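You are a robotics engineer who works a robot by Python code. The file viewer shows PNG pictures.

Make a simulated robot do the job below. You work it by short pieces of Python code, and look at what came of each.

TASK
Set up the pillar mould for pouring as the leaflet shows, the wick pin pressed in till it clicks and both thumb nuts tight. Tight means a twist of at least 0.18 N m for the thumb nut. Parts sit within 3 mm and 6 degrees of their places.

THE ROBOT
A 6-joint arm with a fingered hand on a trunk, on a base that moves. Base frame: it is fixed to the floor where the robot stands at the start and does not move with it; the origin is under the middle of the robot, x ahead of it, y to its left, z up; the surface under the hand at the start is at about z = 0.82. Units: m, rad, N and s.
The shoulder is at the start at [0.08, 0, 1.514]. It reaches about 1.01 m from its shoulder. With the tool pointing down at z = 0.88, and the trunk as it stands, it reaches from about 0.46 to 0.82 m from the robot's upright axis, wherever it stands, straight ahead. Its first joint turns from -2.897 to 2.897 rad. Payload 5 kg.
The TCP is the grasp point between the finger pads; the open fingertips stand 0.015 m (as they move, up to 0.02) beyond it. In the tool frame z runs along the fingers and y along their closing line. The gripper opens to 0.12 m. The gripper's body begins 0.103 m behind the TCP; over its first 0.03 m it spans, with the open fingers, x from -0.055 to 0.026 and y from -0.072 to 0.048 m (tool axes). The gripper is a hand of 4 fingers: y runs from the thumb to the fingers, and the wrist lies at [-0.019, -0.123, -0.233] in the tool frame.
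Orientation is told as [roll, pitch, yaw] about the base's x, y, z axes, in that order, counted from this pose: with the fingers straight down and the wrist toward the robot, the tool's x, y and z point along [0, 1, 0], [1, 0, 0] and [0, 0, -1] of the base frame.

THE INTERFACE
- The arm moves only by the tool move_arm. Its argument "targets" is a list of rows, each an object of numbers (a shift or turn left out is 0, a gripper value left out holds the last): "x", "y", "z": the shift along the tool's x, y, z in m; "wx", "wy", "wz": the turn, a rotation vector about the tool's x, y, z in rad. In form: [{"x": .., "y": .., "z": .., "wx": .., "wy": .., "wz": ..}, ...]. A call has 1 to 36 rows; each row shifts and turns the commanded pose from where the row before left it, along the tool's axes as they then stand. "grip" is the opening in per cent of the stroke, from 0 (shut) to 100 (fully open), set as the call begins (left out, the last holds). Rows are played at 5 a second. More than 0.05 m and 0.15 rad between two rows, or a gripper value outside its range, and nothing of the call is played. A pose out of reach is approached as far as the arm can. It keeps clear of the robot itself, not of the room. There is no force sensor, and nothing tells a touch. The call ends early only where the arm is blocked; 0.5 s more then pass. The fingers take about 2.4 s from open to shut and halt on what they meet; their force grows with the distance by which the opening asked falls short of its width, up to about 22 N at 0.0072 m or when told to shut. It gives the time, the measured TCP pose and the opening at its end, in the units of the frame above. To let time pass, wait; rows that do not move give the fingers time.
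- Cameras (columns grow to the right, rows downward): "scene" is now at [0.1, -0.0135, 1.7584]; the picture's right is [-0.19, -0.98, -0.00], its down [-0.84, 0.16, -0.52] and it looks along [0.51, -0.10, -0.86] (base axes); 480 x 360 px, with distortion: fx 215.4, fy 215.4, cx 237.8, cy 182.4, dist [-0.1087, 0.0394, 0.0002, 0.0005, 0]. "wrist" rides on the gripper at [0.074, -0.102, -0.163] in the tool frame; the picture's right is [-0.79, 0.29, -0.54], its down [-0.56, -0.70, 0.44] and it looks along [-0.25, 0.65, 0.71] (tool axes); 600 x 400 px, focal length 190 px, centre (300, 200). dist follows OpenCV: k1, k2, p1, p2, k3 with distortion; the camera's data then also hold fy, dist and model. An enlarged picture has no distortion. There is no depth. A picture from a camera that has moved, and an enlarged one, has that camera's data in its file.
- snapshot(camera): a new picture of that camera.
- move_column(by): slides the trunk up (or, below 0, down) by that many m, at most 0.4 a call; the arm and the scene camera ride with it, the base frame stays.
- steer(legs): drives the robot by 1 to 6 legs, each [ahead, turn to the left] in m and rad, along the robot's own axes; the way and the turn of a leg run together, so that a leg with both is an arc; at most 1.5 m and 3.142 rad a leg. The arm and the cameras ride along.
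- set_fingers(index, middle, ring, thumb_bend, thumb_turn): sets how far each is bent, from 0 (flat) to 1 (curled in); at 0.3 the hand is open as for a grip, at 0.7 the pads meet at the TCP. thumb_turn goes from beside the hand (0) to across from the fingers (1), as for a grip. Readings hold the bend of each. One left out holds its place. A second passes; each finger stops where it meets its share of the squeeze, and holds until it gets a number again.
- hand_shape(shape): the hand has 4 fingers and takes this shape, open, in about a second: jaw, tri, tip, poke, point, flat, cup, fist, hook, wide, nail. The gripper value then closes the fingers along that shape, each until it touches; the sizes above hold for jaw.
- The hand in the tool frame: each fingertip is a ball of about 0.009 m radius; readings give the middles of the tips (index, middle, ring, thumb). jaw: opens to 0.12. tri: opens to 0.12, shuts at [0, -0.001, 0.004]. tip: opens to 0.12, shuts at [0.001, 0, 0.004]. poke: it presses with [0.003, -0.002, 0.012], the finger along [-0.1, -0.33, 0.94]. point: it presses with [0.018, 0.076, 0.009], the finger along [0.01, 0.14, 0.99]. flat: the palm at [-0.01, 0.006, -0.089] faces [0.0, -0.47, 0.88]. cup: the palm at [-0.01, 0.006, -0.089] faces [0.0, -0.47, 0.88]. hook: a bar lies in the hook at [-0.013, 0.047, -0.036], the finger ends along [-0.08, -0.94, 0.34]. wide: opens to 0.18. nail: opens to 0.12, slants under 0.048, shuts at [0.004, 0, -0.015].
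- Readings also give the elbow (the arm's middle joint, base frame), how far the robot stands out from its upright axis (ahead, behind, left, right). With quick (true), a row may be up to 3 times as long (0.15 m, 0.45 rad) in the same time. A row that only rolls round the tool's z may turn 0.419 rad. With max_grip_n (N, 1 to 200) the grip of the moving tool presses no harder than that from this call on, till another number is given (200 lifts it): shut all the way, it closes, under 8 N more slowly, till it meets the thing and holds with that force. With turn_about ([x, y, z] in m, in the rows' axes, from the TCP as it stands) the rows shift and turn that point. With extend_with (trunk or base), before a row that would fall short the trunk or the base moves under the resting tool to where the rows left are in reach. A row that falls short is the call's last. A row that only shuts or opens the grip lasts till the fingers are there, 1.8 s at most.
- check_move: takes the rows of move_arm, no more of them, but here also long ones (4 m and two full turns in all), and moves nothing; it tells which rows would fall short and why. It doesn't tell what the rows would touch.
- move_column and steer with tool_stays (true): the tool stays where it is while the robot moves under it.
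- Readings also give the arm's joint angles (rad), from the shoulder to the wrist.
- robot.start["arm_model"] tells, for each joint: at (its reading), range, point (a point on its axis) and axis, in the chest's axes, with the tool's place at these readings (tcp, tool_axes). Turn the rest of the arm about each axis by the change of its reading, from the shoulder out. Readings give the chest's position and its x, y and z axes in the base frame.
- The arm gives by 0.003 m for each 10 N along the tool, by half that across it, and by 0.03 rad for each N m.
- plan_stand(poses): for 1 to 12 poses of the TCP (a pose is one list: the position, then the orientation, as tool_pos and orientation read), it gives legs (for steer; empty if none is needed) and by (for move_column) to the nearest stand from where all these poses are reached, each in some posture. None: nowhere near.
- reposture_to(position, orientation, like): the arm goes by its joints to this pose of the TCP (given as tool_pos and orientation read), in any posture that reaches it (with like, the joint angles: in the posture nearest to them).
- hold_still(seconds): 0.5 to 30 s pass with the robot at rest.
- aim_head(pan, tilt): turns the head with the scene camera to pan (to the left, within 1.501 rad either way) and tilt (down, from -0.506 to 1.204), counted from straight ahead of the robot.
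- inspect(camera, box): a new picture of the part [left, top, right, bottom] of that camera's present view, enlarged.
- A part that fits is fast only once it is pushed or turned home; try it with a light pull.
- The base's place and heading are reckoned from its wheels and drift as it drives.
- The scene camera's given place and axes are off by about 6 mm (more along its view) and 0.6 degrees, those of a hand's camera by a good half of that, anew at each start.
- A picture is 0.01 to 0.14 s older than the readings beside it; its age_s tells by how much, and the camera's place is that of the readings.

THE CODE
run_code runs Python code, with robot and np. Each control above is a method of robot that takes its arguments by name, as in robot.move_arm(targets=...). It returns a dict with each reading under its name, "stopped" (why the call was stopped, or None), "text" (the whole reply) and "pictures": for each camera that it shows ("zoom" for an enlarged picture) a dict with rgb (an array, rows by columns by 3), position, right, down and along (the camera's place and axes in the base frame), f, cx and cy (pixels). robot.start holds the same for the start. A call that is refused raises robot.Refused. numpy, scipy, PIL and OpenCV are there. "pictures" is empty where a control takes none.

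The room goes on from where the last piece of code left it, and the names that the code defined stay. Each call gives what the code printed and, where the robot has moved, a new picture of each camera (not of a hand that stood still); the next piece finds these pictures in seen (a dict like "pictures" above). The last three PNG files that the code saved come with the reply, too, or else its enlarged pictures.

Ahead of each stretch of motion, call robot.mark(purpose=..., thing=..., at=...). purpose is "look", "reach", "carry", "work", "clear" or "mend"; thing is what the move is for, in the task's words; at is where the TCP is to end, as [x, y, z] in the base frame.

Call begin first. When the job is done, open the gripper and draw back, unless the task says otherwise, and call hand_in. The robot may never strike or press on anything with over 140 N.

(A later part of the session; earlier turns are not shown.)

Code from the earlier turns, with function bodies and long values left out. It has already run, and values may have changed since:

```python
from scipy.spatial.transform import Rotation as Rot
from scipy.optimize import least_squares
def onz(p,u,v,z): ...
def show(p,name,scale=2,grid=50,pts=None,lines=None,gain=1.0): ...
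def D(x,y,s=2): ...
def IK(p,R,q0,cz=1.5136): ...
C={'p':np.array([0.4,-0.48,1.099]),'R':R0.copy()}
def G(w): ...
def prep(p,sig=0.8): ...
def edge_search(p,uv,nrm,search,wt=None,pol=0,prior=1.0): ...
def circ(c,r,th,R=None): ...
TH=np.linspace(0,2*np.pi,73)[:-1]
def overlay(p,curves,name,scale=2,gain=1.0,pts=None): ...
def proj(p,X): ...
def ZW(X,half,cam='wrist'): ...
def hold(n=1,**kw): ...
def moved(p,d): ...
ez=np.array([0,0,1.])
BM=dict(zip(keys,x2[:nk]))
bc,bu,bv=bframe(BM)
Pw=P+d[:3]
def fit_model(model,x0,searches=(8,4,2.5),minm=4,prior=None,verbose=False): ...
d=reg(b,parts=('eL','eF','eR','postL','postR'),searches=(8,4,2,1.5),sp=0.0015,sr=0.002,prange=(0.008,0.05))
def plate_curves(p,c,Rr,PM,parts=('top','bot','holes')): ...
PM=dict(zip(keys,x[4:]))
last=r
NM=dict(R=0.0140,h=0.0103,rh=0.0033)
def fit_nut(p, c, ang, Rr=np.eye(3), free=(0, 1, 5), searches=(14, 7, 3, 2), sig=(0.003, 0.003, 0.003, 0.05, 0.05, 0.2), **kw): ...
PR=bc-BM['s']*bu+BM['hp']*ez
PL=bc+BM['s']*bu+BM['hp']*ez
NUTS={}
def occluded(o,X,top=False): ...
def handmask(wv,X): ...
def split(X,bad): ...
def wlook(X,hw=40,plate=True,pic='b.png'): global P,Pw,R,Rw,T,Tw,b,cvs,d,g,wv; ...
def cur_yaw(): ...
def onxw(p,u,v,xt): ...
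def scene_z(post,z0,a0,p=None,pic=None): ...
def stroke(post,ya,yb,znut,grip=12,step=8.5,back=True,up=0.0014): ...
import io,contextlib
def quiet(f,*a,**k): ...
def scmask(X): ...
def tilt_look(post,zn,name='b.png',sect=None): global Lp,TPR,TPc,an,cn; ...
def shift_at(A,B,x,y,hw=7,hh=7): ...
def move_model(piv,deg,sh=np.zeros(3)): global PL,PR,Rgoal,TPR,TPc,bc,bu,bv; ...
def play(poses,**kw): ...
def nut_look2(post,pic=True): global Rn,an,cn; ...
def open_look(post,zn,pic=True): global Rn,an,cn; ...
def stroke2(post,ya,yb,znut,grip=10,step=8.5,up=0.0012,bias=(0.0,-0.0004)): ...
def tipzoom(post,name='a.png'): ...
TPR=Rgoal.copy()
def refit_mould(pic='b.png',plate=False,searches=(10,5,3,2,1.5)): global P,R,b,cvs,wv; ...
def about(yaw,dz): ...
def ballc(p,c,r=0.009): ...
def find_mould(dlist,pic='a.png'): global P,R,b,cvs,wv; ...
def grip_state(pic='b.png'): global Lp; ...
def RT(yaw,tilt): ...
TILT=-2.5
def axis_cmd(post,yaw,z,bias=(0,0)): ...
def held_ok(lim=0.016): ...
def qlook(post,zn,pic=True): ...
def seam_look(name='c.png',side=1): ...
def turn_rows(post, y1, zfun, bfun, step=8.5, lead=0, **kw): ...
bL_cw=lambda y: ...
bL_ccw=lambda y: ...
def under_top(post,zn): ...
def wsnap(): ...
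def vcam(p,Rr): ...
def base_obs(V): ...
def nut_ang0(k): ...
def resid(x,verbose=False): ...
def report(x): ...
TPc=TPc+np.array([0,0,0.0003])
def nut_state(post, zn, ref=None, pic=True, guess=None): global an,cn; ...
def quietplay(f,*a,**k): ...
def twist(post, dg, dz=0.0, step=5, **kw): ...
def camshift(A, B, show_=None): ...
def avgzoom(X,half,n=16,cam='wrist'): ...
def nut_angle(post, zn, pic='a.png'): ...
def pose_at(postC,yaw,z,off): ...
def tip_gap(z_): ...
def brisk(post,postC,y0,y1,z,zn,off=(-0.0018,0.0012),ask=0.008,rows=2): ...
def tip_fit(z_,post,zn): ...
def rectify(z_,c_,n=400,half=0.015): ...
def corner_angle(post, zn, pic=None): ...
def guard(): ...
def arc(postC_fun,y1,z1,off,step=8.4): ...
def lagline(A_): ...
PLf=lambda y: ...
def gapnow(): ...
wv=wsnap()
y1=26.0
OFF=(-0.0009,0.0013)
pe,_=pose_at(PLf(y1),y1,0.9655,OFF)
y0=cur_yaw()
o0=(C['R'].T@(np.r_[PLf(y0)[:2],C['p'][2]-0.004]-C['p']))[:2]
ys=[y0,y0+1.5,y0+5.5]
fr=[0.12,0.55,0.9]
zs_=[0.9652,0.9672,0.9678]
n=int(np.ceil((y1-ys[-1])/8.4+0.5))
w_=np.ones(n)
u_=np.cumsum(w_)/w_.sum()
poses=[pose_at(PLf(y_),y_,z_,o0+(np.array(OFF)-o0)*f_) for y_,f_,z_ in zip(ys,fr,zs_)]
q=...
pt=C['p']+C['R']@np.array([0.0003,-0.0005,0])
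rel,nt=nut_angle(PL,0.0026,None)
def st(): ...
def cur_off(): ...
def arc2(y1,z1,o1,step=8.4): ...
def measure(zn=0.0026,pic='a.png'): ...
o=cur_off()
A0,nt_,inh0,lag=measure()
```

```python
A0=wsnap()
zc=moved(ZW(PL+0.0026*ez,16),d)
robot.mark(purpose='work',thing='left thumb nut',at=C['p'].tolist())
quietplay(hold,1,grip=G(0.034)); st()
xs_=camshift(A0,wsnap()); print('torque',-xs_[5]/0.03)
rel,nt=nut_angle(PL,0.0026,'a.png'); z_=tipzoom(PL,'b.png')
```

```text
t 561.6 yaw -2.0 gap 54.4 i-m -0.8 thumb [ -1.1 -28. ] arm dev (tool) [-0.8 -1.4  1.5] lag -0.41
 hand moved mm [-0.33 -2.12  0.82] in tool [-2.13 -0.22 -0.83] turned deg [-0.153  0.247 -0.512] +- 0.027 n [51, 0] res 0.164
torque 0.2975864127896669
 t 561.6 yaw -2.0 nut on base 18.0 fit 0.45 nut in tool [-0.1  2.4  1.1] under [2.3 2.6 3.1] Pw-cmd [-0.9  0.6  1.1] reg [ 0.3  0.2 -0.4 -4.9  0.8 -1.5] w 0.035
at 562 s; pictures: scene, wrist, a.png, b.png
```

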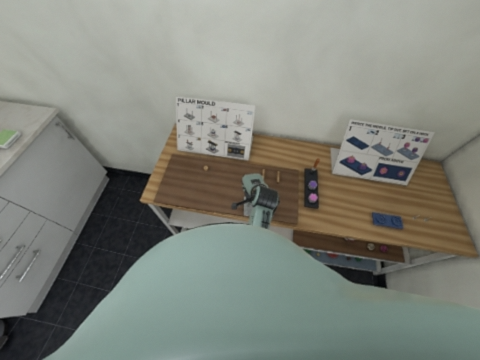

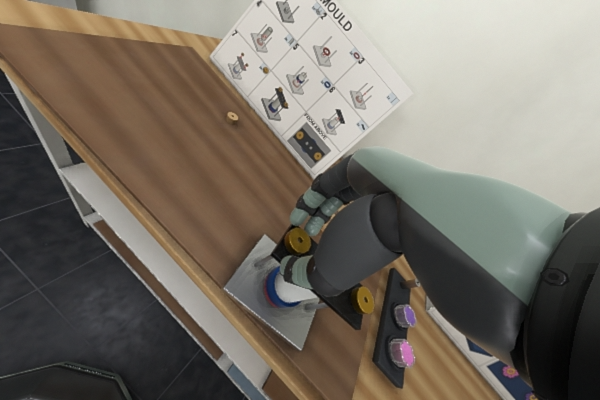

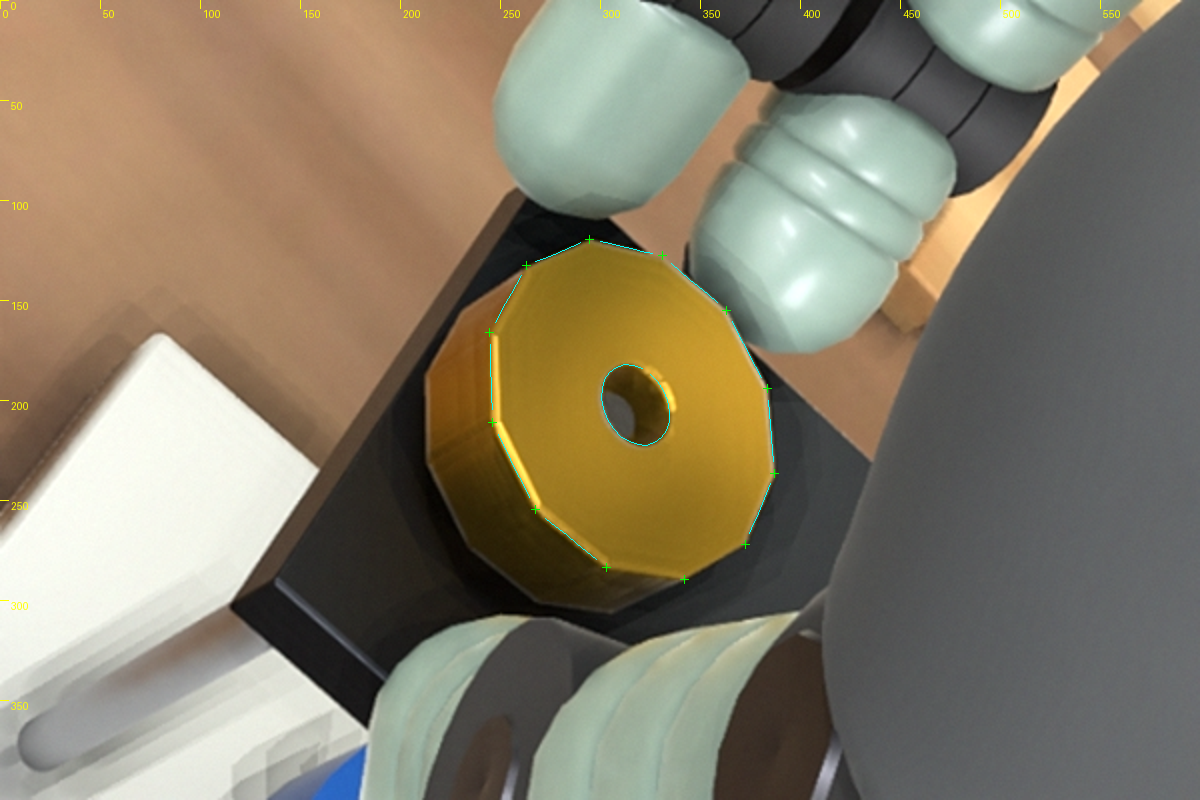

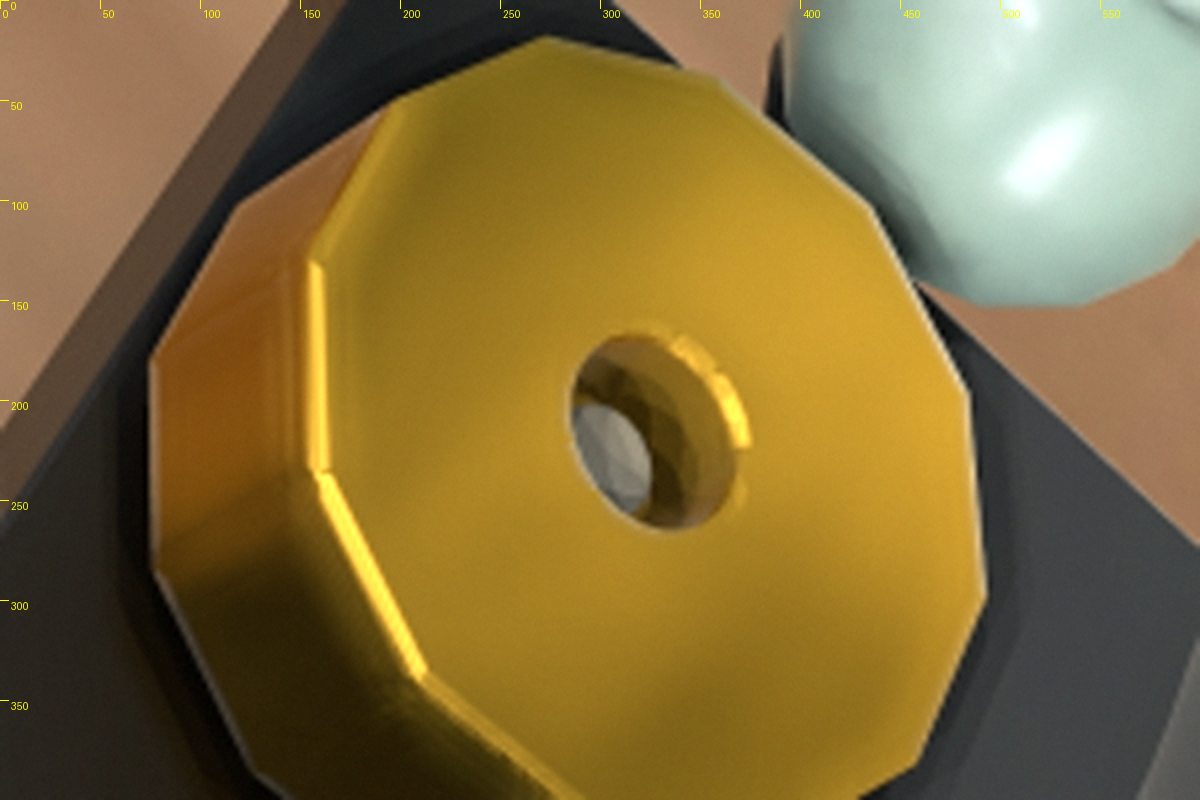

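```python
wlook(PL,45,pic='c.png')
zR=moved(ZW(PR-0.004*ez,32),d); zL=moved(ZW(PL-0.004*ez,36),d)
show(zR,'a.png',2,gain=1.8); show(zL,'b.png',2,gain=1.8)
print(PM,TPc,TPR,NUTS)
```

```text
reg [ 0.34  0.17 -0.38 -4.92  0.92 -1.54] 0.24 155
 Pw-cmd [-0.9   0.62  1.08] ori [-0.58 -2.65 -2.41]
{'a': np.float64(0.06557793239177068), 'b': np.float64(0.024715163924810418), 't': np.float64(0.007264444308434658), 's': np.float64(0.0517036262626227), 'rh': np.float64(0.0036818189774137956), 'r0': np.float64(0.002746432763591678), 'sp': np.float64(0.011422608104616164), 'rp': np.float64(0.005355223076616528)} [ 0.5039 -0.1897  0.9489] [[ 0.2179 -0.976   0.    ]
 [ 0.976   0.2179  0.    ]
 [ 0.      0.      1.    ]] {'R': array([ 0.4927, -0.2402,  0.9635]), 'L': array([ 0.5152, -0.1392,  0.9641])}
at 562 s; pictures: c.png, a.png, b.png
```

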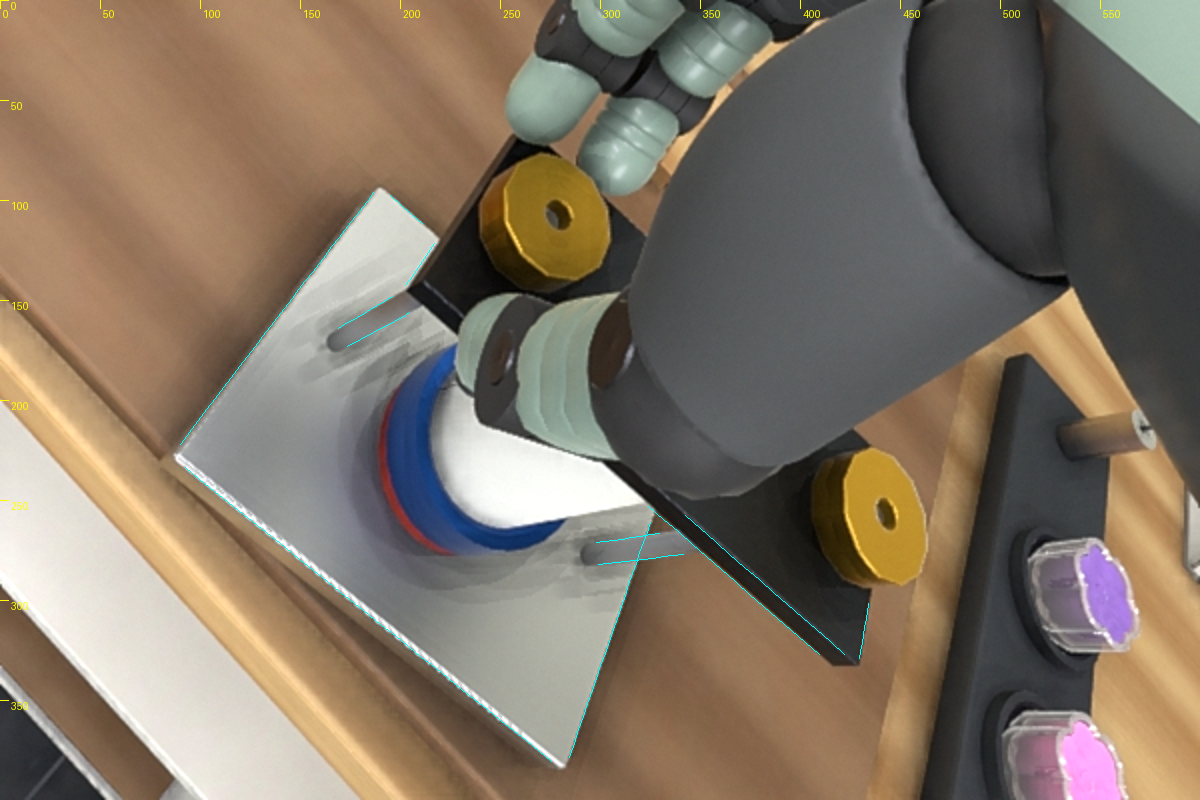

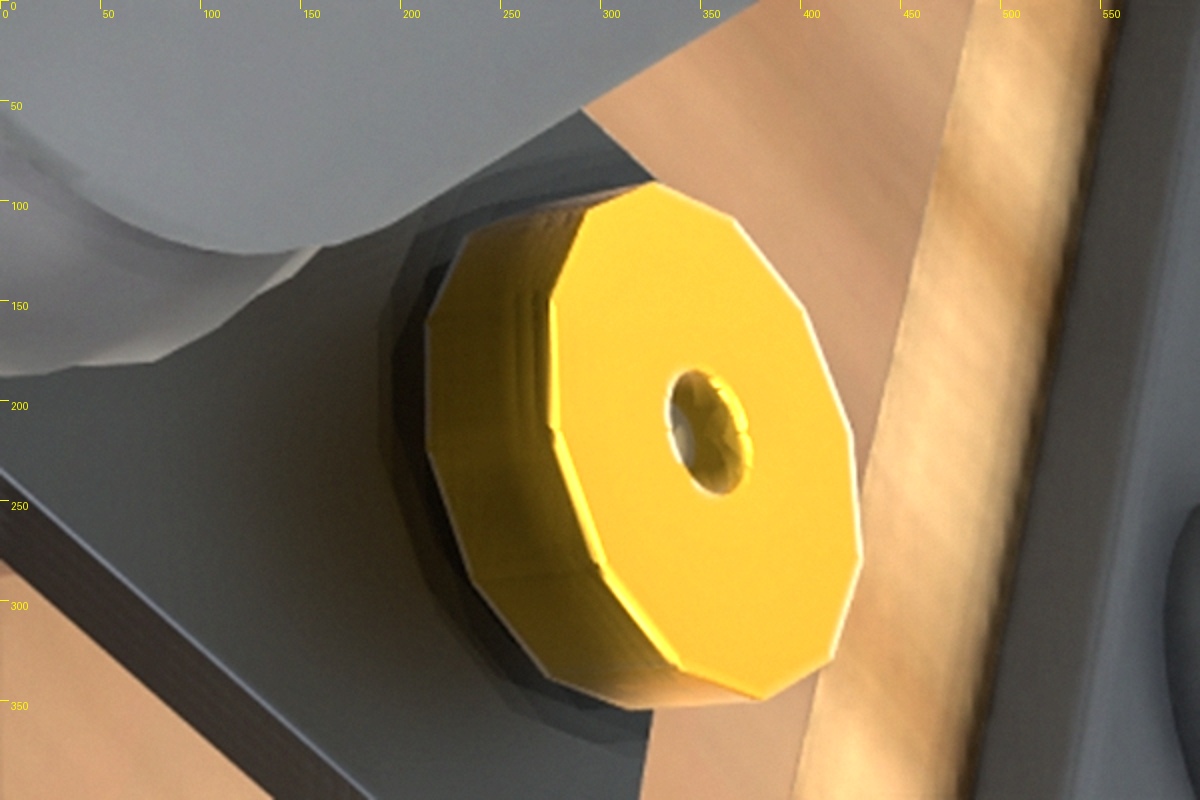

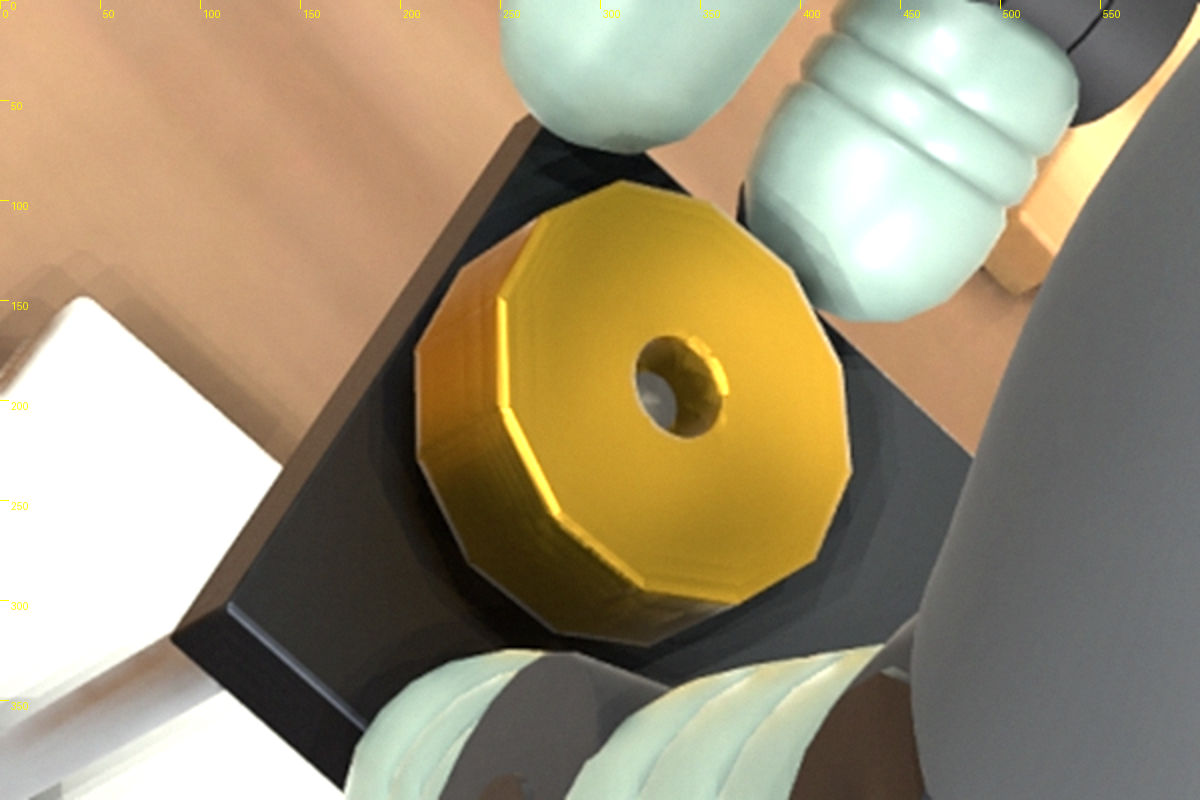

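```python
print(NM)
hR=moved(ZW(PR+0.002*ez,7),d); hL=moved(ZW(PL+0.002*ez,8),d)
show(hR,'a.png',2,gain=1.5); show(hL,'b.png',2,gain=2.2)
res={}
for nm,z_,post in (('R',zR,PR),('L',zL,PL)):
    prep(z_); best=None
    for a0 in np.radians([0,7.5,15,22.5]):
        c_,a_,_=quiet(fit_nut,z_,post+0.0026*ez,a0,free=(0,1,2,5),sig=(0.001,0.001,0.003,0.03,0.03,0.2),searches=(14,8,4,2))
        sc=np.mean(np.concatenate([np.linalg.norm(edge_search(z_,uv,nn,3.0)[0]-uv,axis=1) for X in fit_nut.cv for uv in [proj(z_,X)] for t_ in [np.gradient(uv,axis=0)] for nn in [np.stack([t_[:,1],-t_[:,0]],-1)/np.linalg.norm(t_,axis=1)[:,None]]]))
        if best is None or sc<best[0]: best=(sc,c_,a_,fit_nut.cv)
    sc,c_,a_,cv=best; o_=z_['position']; v_=c_-o_
    # slide along the ray to the post's line
    k=((post-o_)[:2]@v_[:2])/(v_[:2]@v_[:2]); c2=o_+k*v_
    print(nm,'fit',round(sc,2),'free',((c_-post)*1000).round(2),'on post line',((c2-post)*1000).round(2),'angle on base',(np.degrees(a_)-np.degrees(BM['yaw']))%30,'view elev',np.degrees(np.arctan2(-v_[2],np.hypot(*v_[:2]))))
    res[nm]=(c2,a_)
```

```text
{'R': 0.014, 'h': 0.0103, 'rh': 0.0033}
R fit 0.86 free [ 0.46 -0.61  1.84] on post line [0.15 0.07 2.42] angle on base 2.9649466593838554 view elev 37.86745833319844
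L fit 0.59 free [ 0.53 -0.09  2.09] on post line [0.15 0.2  2.64] angle on base 18.00584519151819 view elev 49.30662548143451
at 562 s; pictures: a.png, b.png
```

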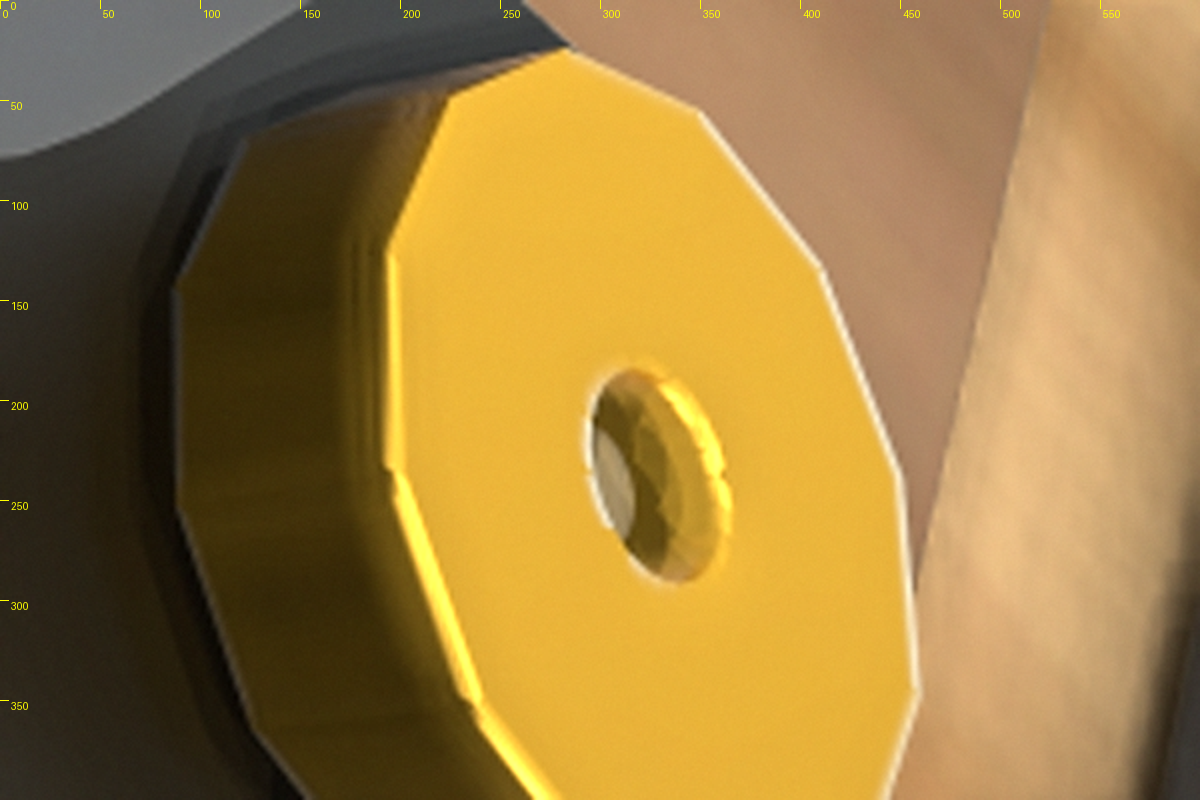

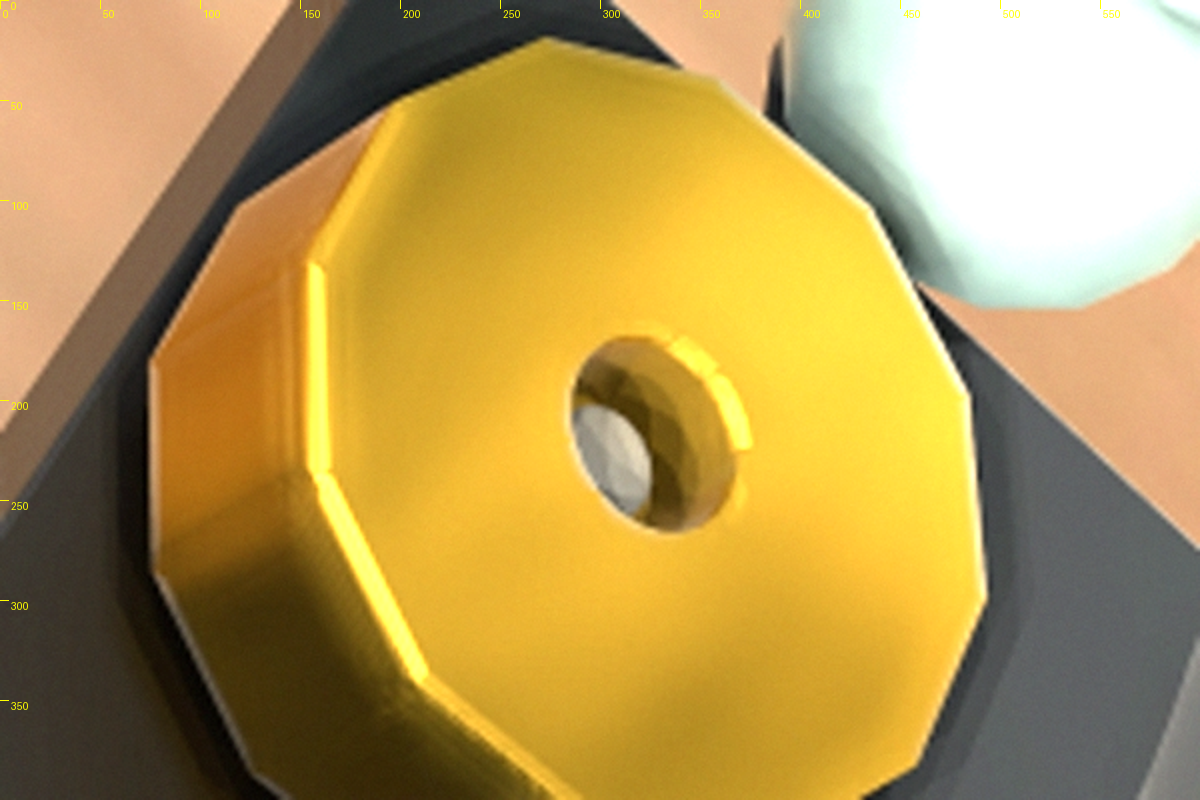

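```python
for nm,z_,pts in (('R',hR,[(600,430),(616,445),(630,475),(634,500),(631,525)]),('L',hL,[(595,404),(615,410),(635,430),(649,460),(651,485),(646,505)])):
    prep(z_); c2,a_=res[nm]
    c_,a_,_=quiet(fit_nut,z_,c2,a_,free=(0,1,5),sig=(0.001,0.001,0.003,0.03,0.03,0.2),searches=(14,8,4,2),bot=False); cv=list(fit_nut.cv)
    # hole alone
    xh,e,n=fit_model(lambda x:[(z_,circ(c_+[x[0],x[1],0],x[2],TH[::2]),None,0)],[0,0,0.0033],(4,3,2),minm=2)
    def f(x,rt=None): 
        r_=x[1] if rt is None else rt
        return [np.linalg.norm((onz(z_,*D(u,v),c_[2]-x[0])-c_)[:2])-r_ for u,v in pts]
    s1=least_squares(lambda x:f(x,BM['rt']),[0.0025],x_scale=1e-3); s2=least_squares(f,[0.0025,0.002],x_scale=1e-3)
    print(nm,'hole',(xh*1000).round(2),'depth (rt fixed)',(s1.x*1000).round(2),(np.array(s1.fun)*1000).round(2),'free',(s2.x*1000).round(2))
    overlay(z_,cv+[circ(c_-s1.x[0]*ez,BM['rt'],TH[::3])],'a.png' if nm=='R' else 'b.png',gain=1.5)
# plate pose from this view
bb=moved(ZW(bc+[0,0,0.09],100),d); prep(bb); o_=np.array(bb['position'])
def pl(x):
    Rr=Rot.from_rotvec(x[3]*bu+x[4]*bv+x[5]*ez).as_matrix()@TPR; return TPc+x[0]*bu+x[1]*bv+x[2]*ez,Rr
L0=[]
for X in plate_curves(bb,TPc,TPR,PM,('top','bot')):
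    for Y in split(X,occluded(o_,X,True)|handmask(wv,X)): L0.append((Y-TPc)@TPR)
x,e,n=fit_model(lambda x:[(bb,pl(x)[0]+l@pl(x)[1].T,None,0) for l in L0],np.zeros(6),(5,3,2,1.5),minm=2,prior=(np.zeros(6),np.array([0.0004,0.0004,0.002,0.02,0.02,0.01])))
print('plate',(x[:3]*1000).round(2),np.degrees(x[3:]).round(2),e,n,(fit_model.sd*1000).round(2))
overlay(bb,[pl(x)[0]+l@pl(x)[1].T for l in L0],'c.png',gain=1.8)
```

```text
R hole [ 0.05 -0.03  3.34] depth (rt fixed) [2.71] [-0.03  0.04  0.04 -0.01 -0.06] free [2.6 1.9]
L hole [ 0.04 -0.02  3.34] depth (rt fixed) [3.03] [ 0.04  0.06 -0.03 -0.04 -0.02  0.05] free [3.19 2.12]
plate [-0.25 -0.03  1.1 ] [-1.66  0.64 -0.  ] 0.1118132769021288 41 [0.22 0.28 0.56 9.76 5.58 3.35]
at 562 s; pictures: a.png, b.png, c.png
```

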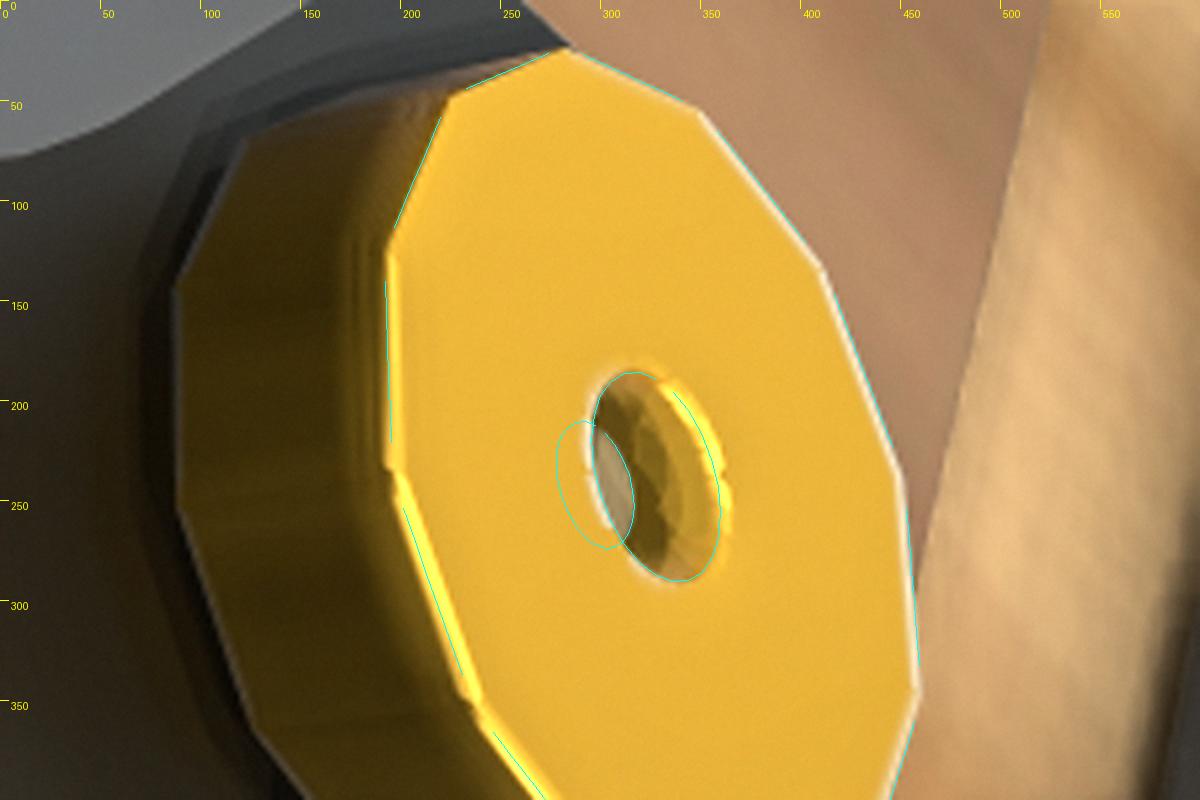

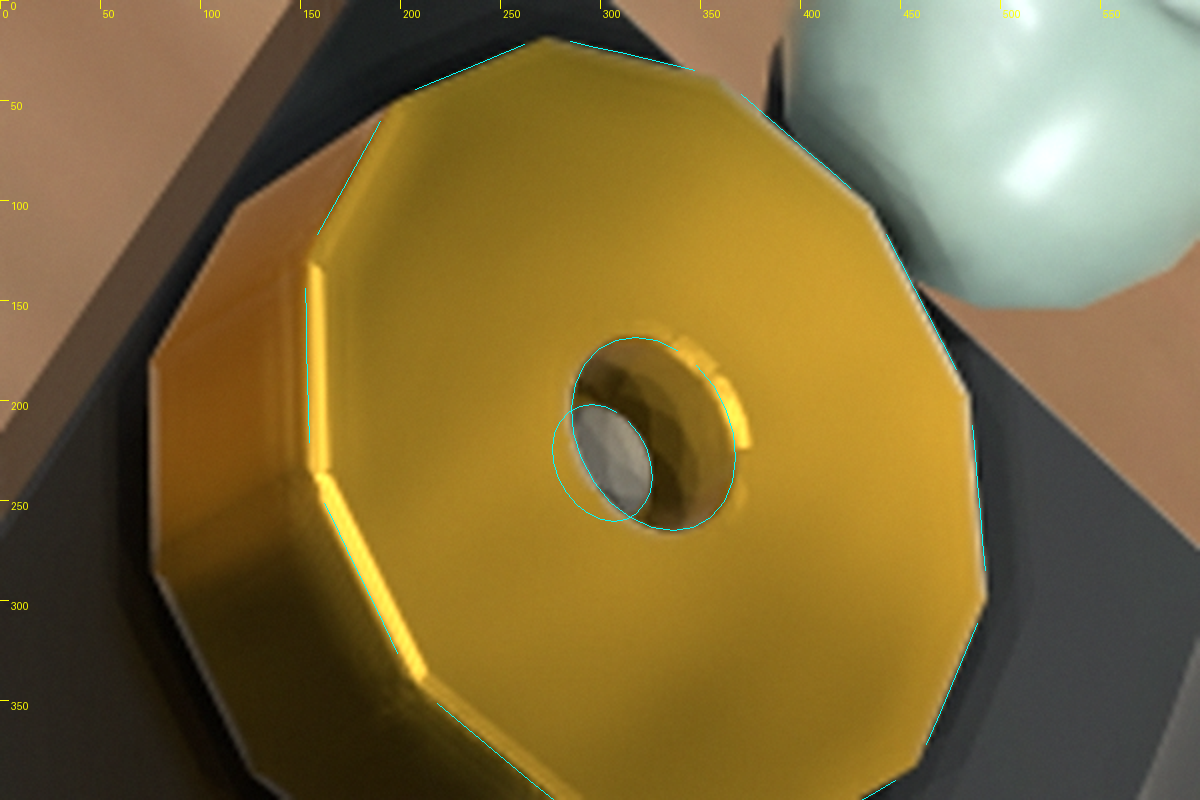

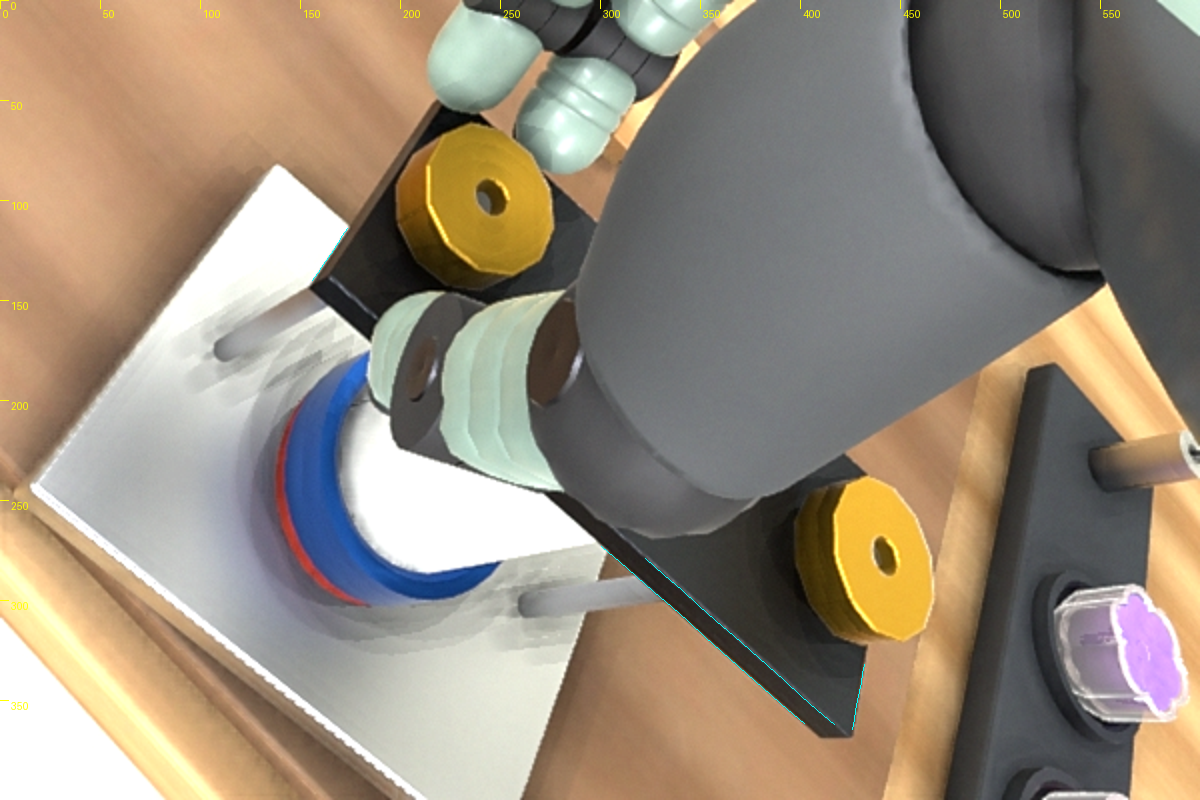

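```python
nt0=nt.copy(); pcN=C['p']+C['R']@nt0          # the nut's axis in command coordinates
y_=-5.5; Rr=RT(y_,TILT); p_=pcN-Rr@np.array([-0.0002,0.0013,nt0[2]]); p_[2]=C['p'][2]-0.0001
robot.mark(purpose='work',thing='left thumb nut',at=p_.tolist())
quietplay(play,[(p_,Rr)]); st()
rel0,nt=nut_angle(PL,0.0026,None); print('in hand',(rel0+np.degrees(BM['yaw'])-cur_yaw())%30-15)
Aopen=wsnap()
if 0.4<nt[2]*1000<1.7 and abs(nt[0]+0.0002)<0.0008:
    quietplay(hold,1,grip=G(0.008),max_grip_n=200); st(); A0,nt_,inh0,lag=measure(); camshift(Aopen,A0)
```

```text
t 562.3 yaw -5.5 gap 52.9 i-m 0.1 thumb [  0.7 -27. ] arm dev (tool) [-0.3  0.8 -0.8] lag -0.00
 t 562.3 yaw -5.5 nut on base 18.2 fit 0.51 nut in tool [-0.1  1.1  1.8] under [1.6 1.7 2.5] Pw-cmd [-0.9  0.6  1.8] reg [-0.2  0.4  0.2 -4.3  1.4 -1.7] w 0.0348
in hand -3.8582632179773526
at 562 s; pictures: scene, wrist, 1857_zoom.png, 1859_zoom.png
```

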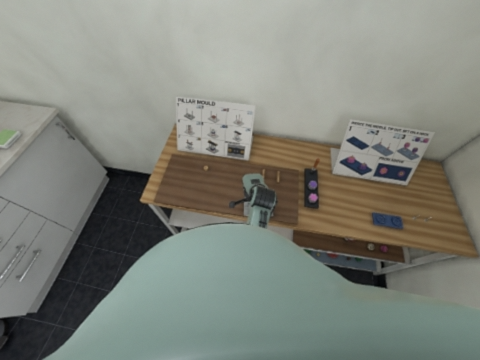

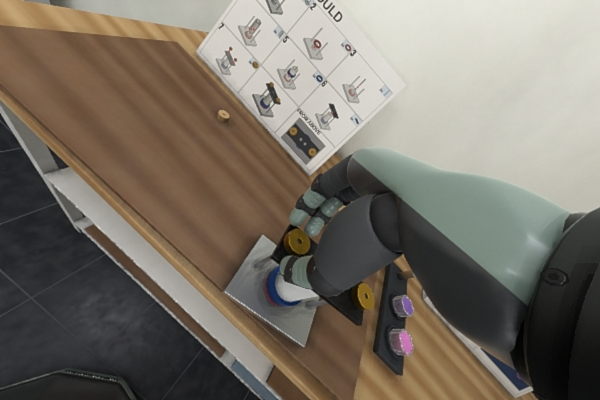

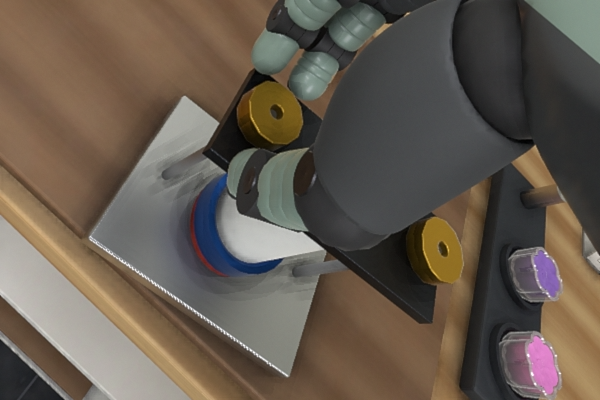

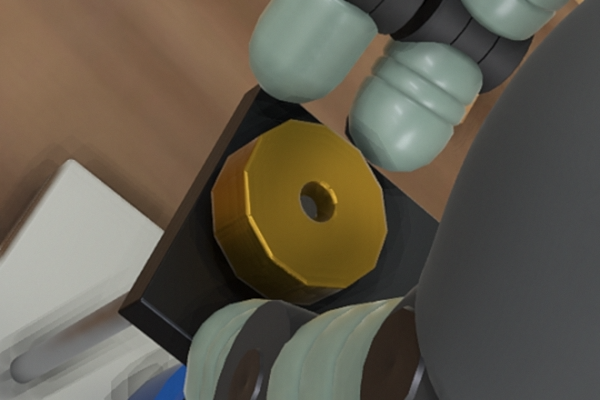

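```python
p_=C['p']-0.0005*ez
quietplay(play,[(p_,C['R'].copy())]*5,grip=G(0.008),max_grip_n=200); st(); A0,nt_,inh0,lag=measure(); camshift(Aopen,A0)
```

```text
t 564.1 yaw -5.5 gap 35.0 i-m -0.3 thumb [  0.  -17.7] arm dev (tool) [-0.3  0.6  0.3] lag -0.00
    nut on base 15.6 in hand -6.5 in tool [-0.1  1.2  0.4] cam lag -0.08 reg [-1.6 -0.7  0.1 -2.3  1.2 -2.9]
 hand moved mm [ 0.38 -0.39 -0.99] in tool [-0.35  0.37  1.01] turned deg [0.096 0.218 0.042] +- 0.011 n [42, 0] res 0.081
at 564 s; pictures: scene, wrist, a.png
```

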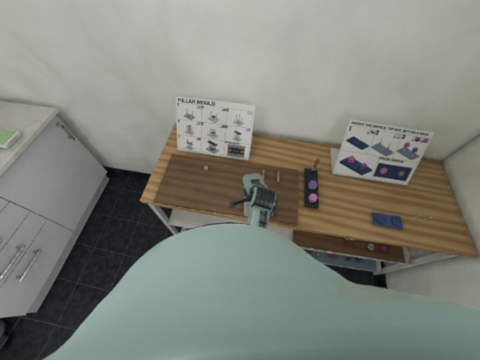

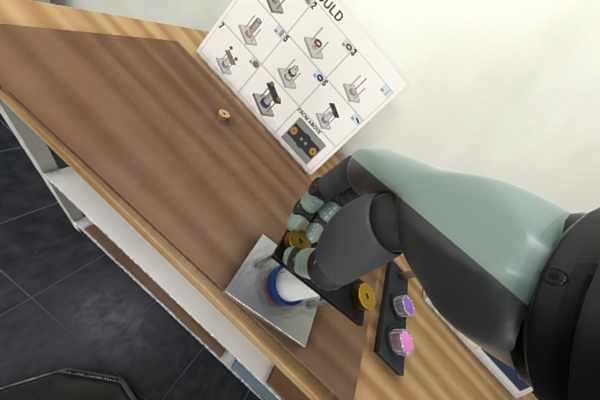

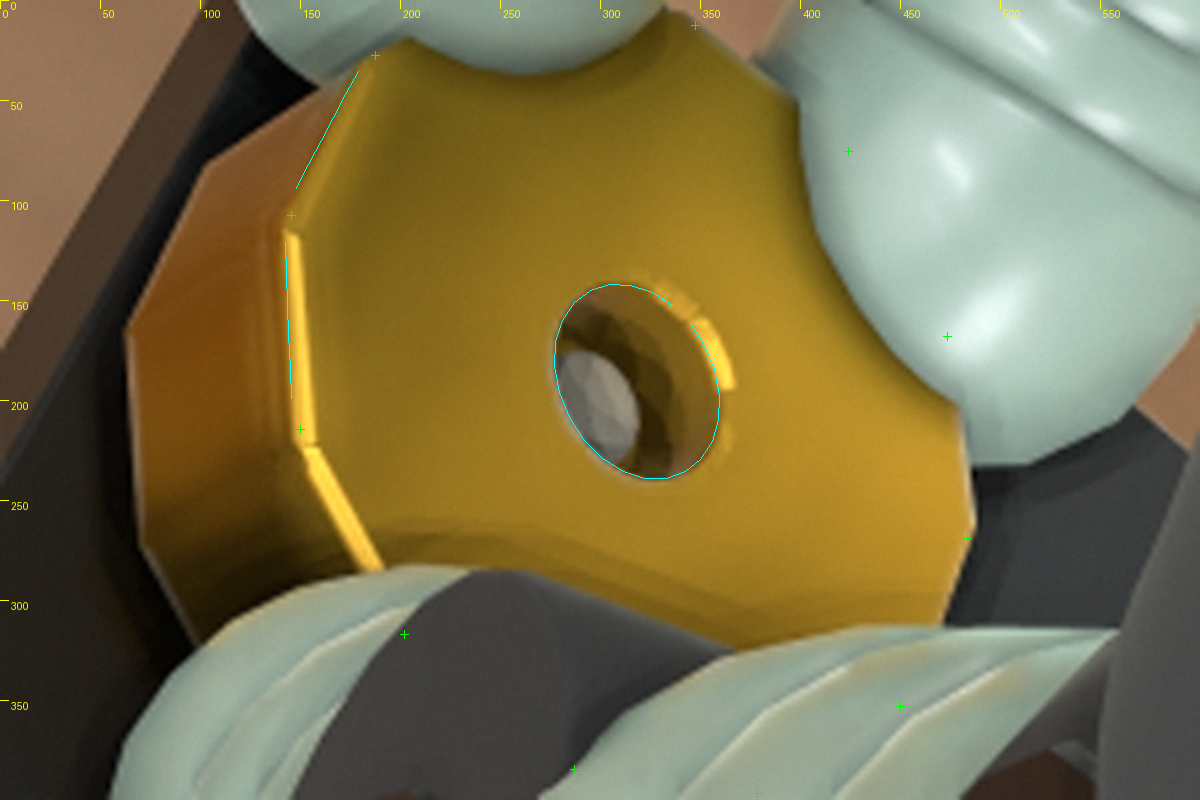

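```python
ax=np.array([-0.0001,0.0012,0.004])
twist(PL,-12,step=4); t_,dv_=st(); A1,nt_,inh,lag=measure(); lagline(A1)
```

```text
t 565.2 yaw -17.5 gap 33.7 i-m -2.8 thumb [ -3.2 -17.4] arm dev (tool) [0.3 0.2 0.4] lag -0.09
    nut on base 16.4 in hand 6.3 in tool [-1.   1.4  0.8] cam lag -0.28 reg [-2.1 -1.  -0.5 -2.3  0.5 -0.5]
   lag by reading -0.09, by camera place -0.26
at 565 s; pictures: scene, wrist, a.png
```

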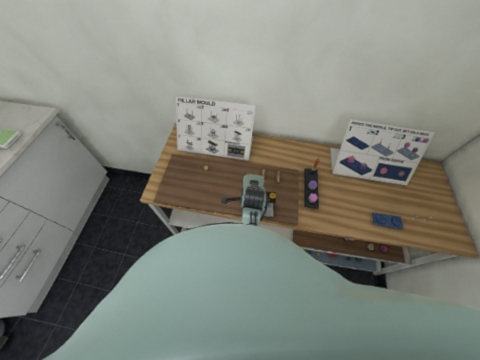

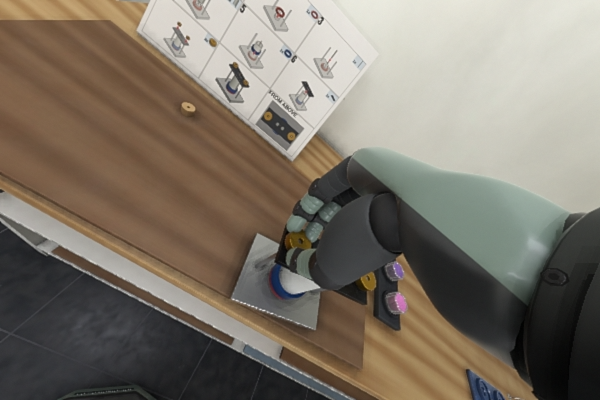

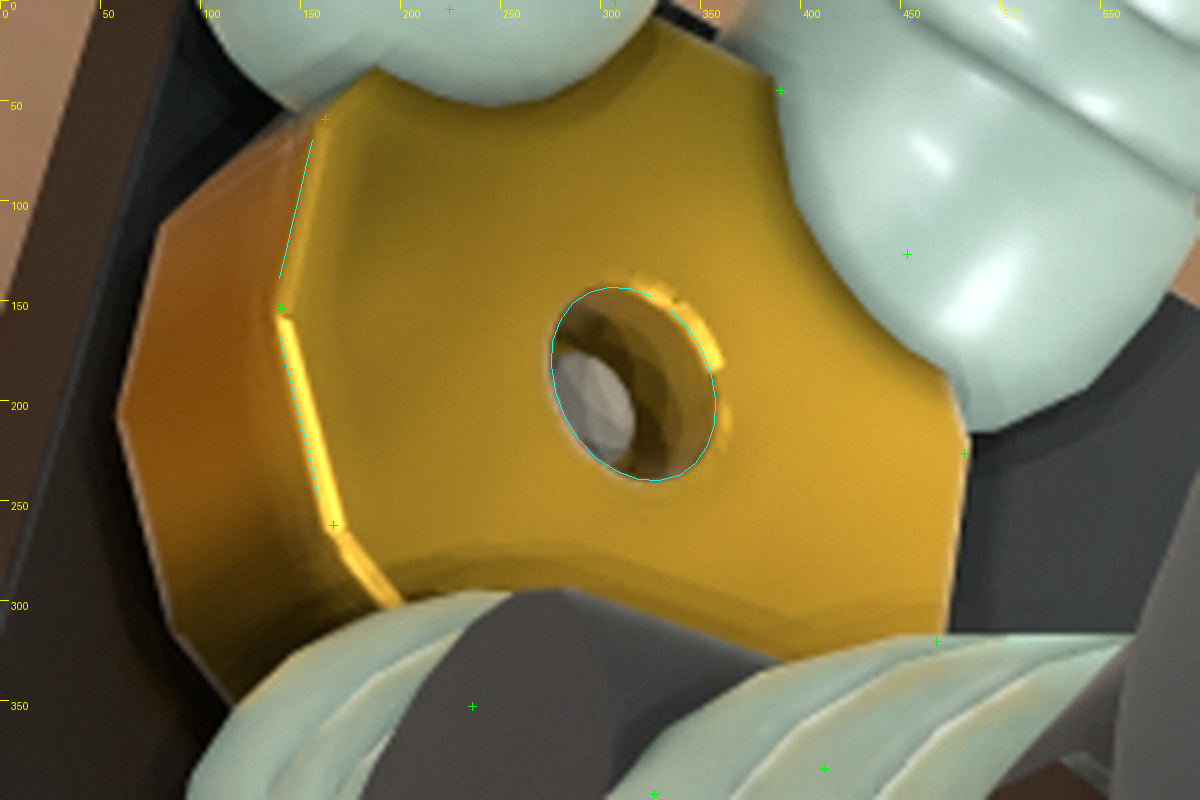

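```python
ax=np.array([-0.0004,0.0013,0.004])
twist(PL,-8,step=4); t_,dv_=st(); A2,nt_,inh,lag=measure(); lagline(A2)
```

```text
t 566.1 yaw -25.5 gap 33.9 i-m -2.3 thumb [ -4.1 -17.5] arm dev (tool) [0.3 0.5 0.6] lag 0.23
    nut on base 16.3 in hand 14.2 in tool [-1.   1.4  0.7] cam lag 0.09 reg [-2.6 -1.3  0.2 -3.3  0.6 -1.3]
   lag by reading 0.23, by camera place 0.15
at 566 s; pictures: scene, wrist, a.png
```

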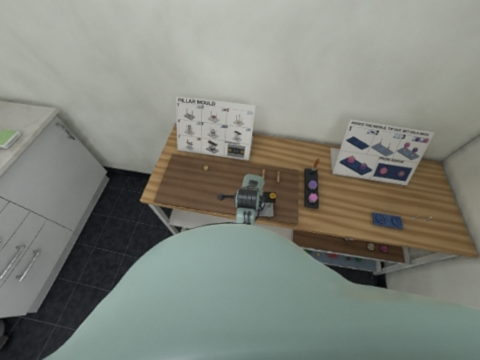

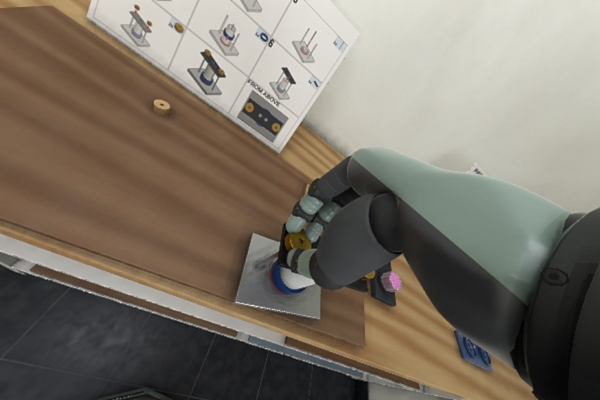

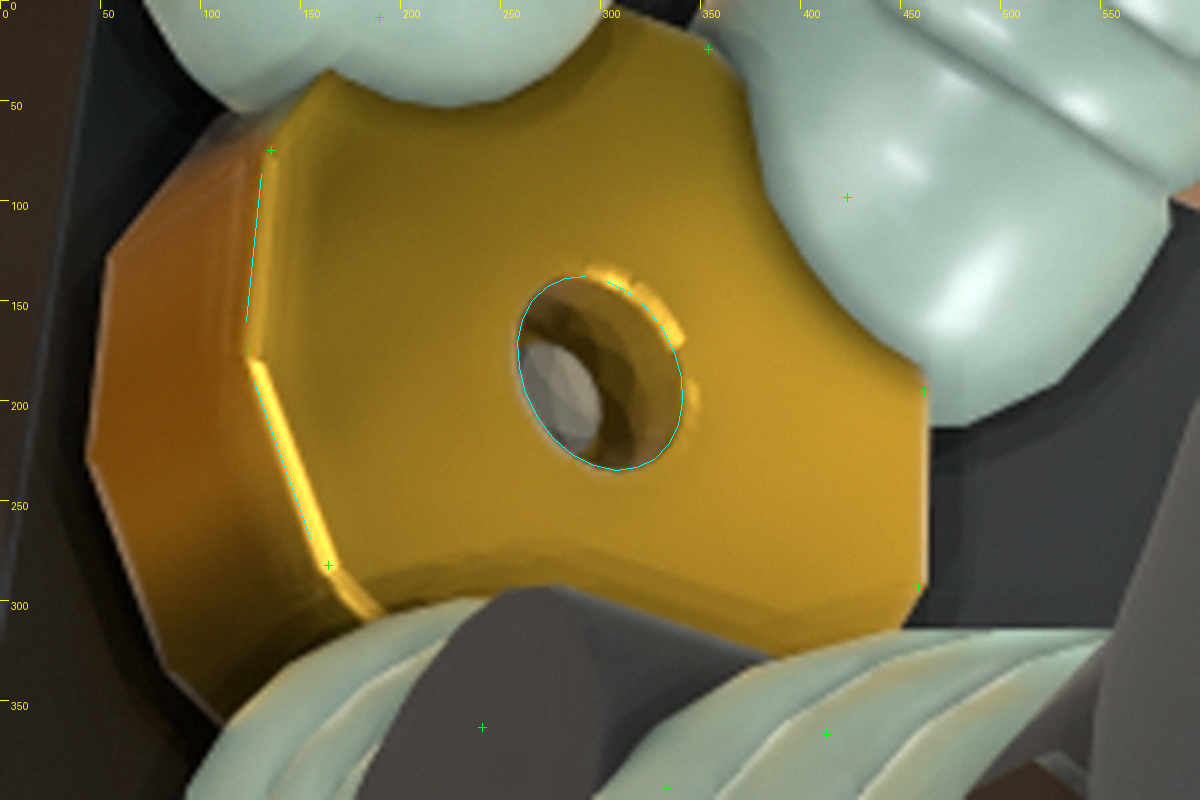

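```python
A2=wsnap()
quietplay(hold,1,grip=G(0.034)); st()
xs_=camshift(A2,wsnap()); print('torque',-xs_[5]/0.03)
rel,nt=nut_angle(PL,0.0026,'a.png')
```

```text
t 567.7 yaw -25.5 gap 53.6 i-m -1.0 thumb [ -0.4 -27.2] arm dev (tool) [-0.   0.3  0.5] lag -0.17
 hand moved mm [-0.64 -0.11 -0.37] in tool [-0.37 -0.55  0.35] turned deg [-0.036 -0.035 -0.313] +- 0.072 n [30, 17] res 0.184
torque 0.18211731520142257
 t 567.7 yaw -25.5 nut on base 17.4 fit 0.42 nut in tool [-0.2  1.1  0.2] under [3.3 3.5 4.9] Pw-cmd [-0.9  0.4  0.8] reg [-2.   0.  -1.1 -1.9 -0.1 -2.3] w 0.0342
at 568 s; pictures: scene, wrist, a.png
```

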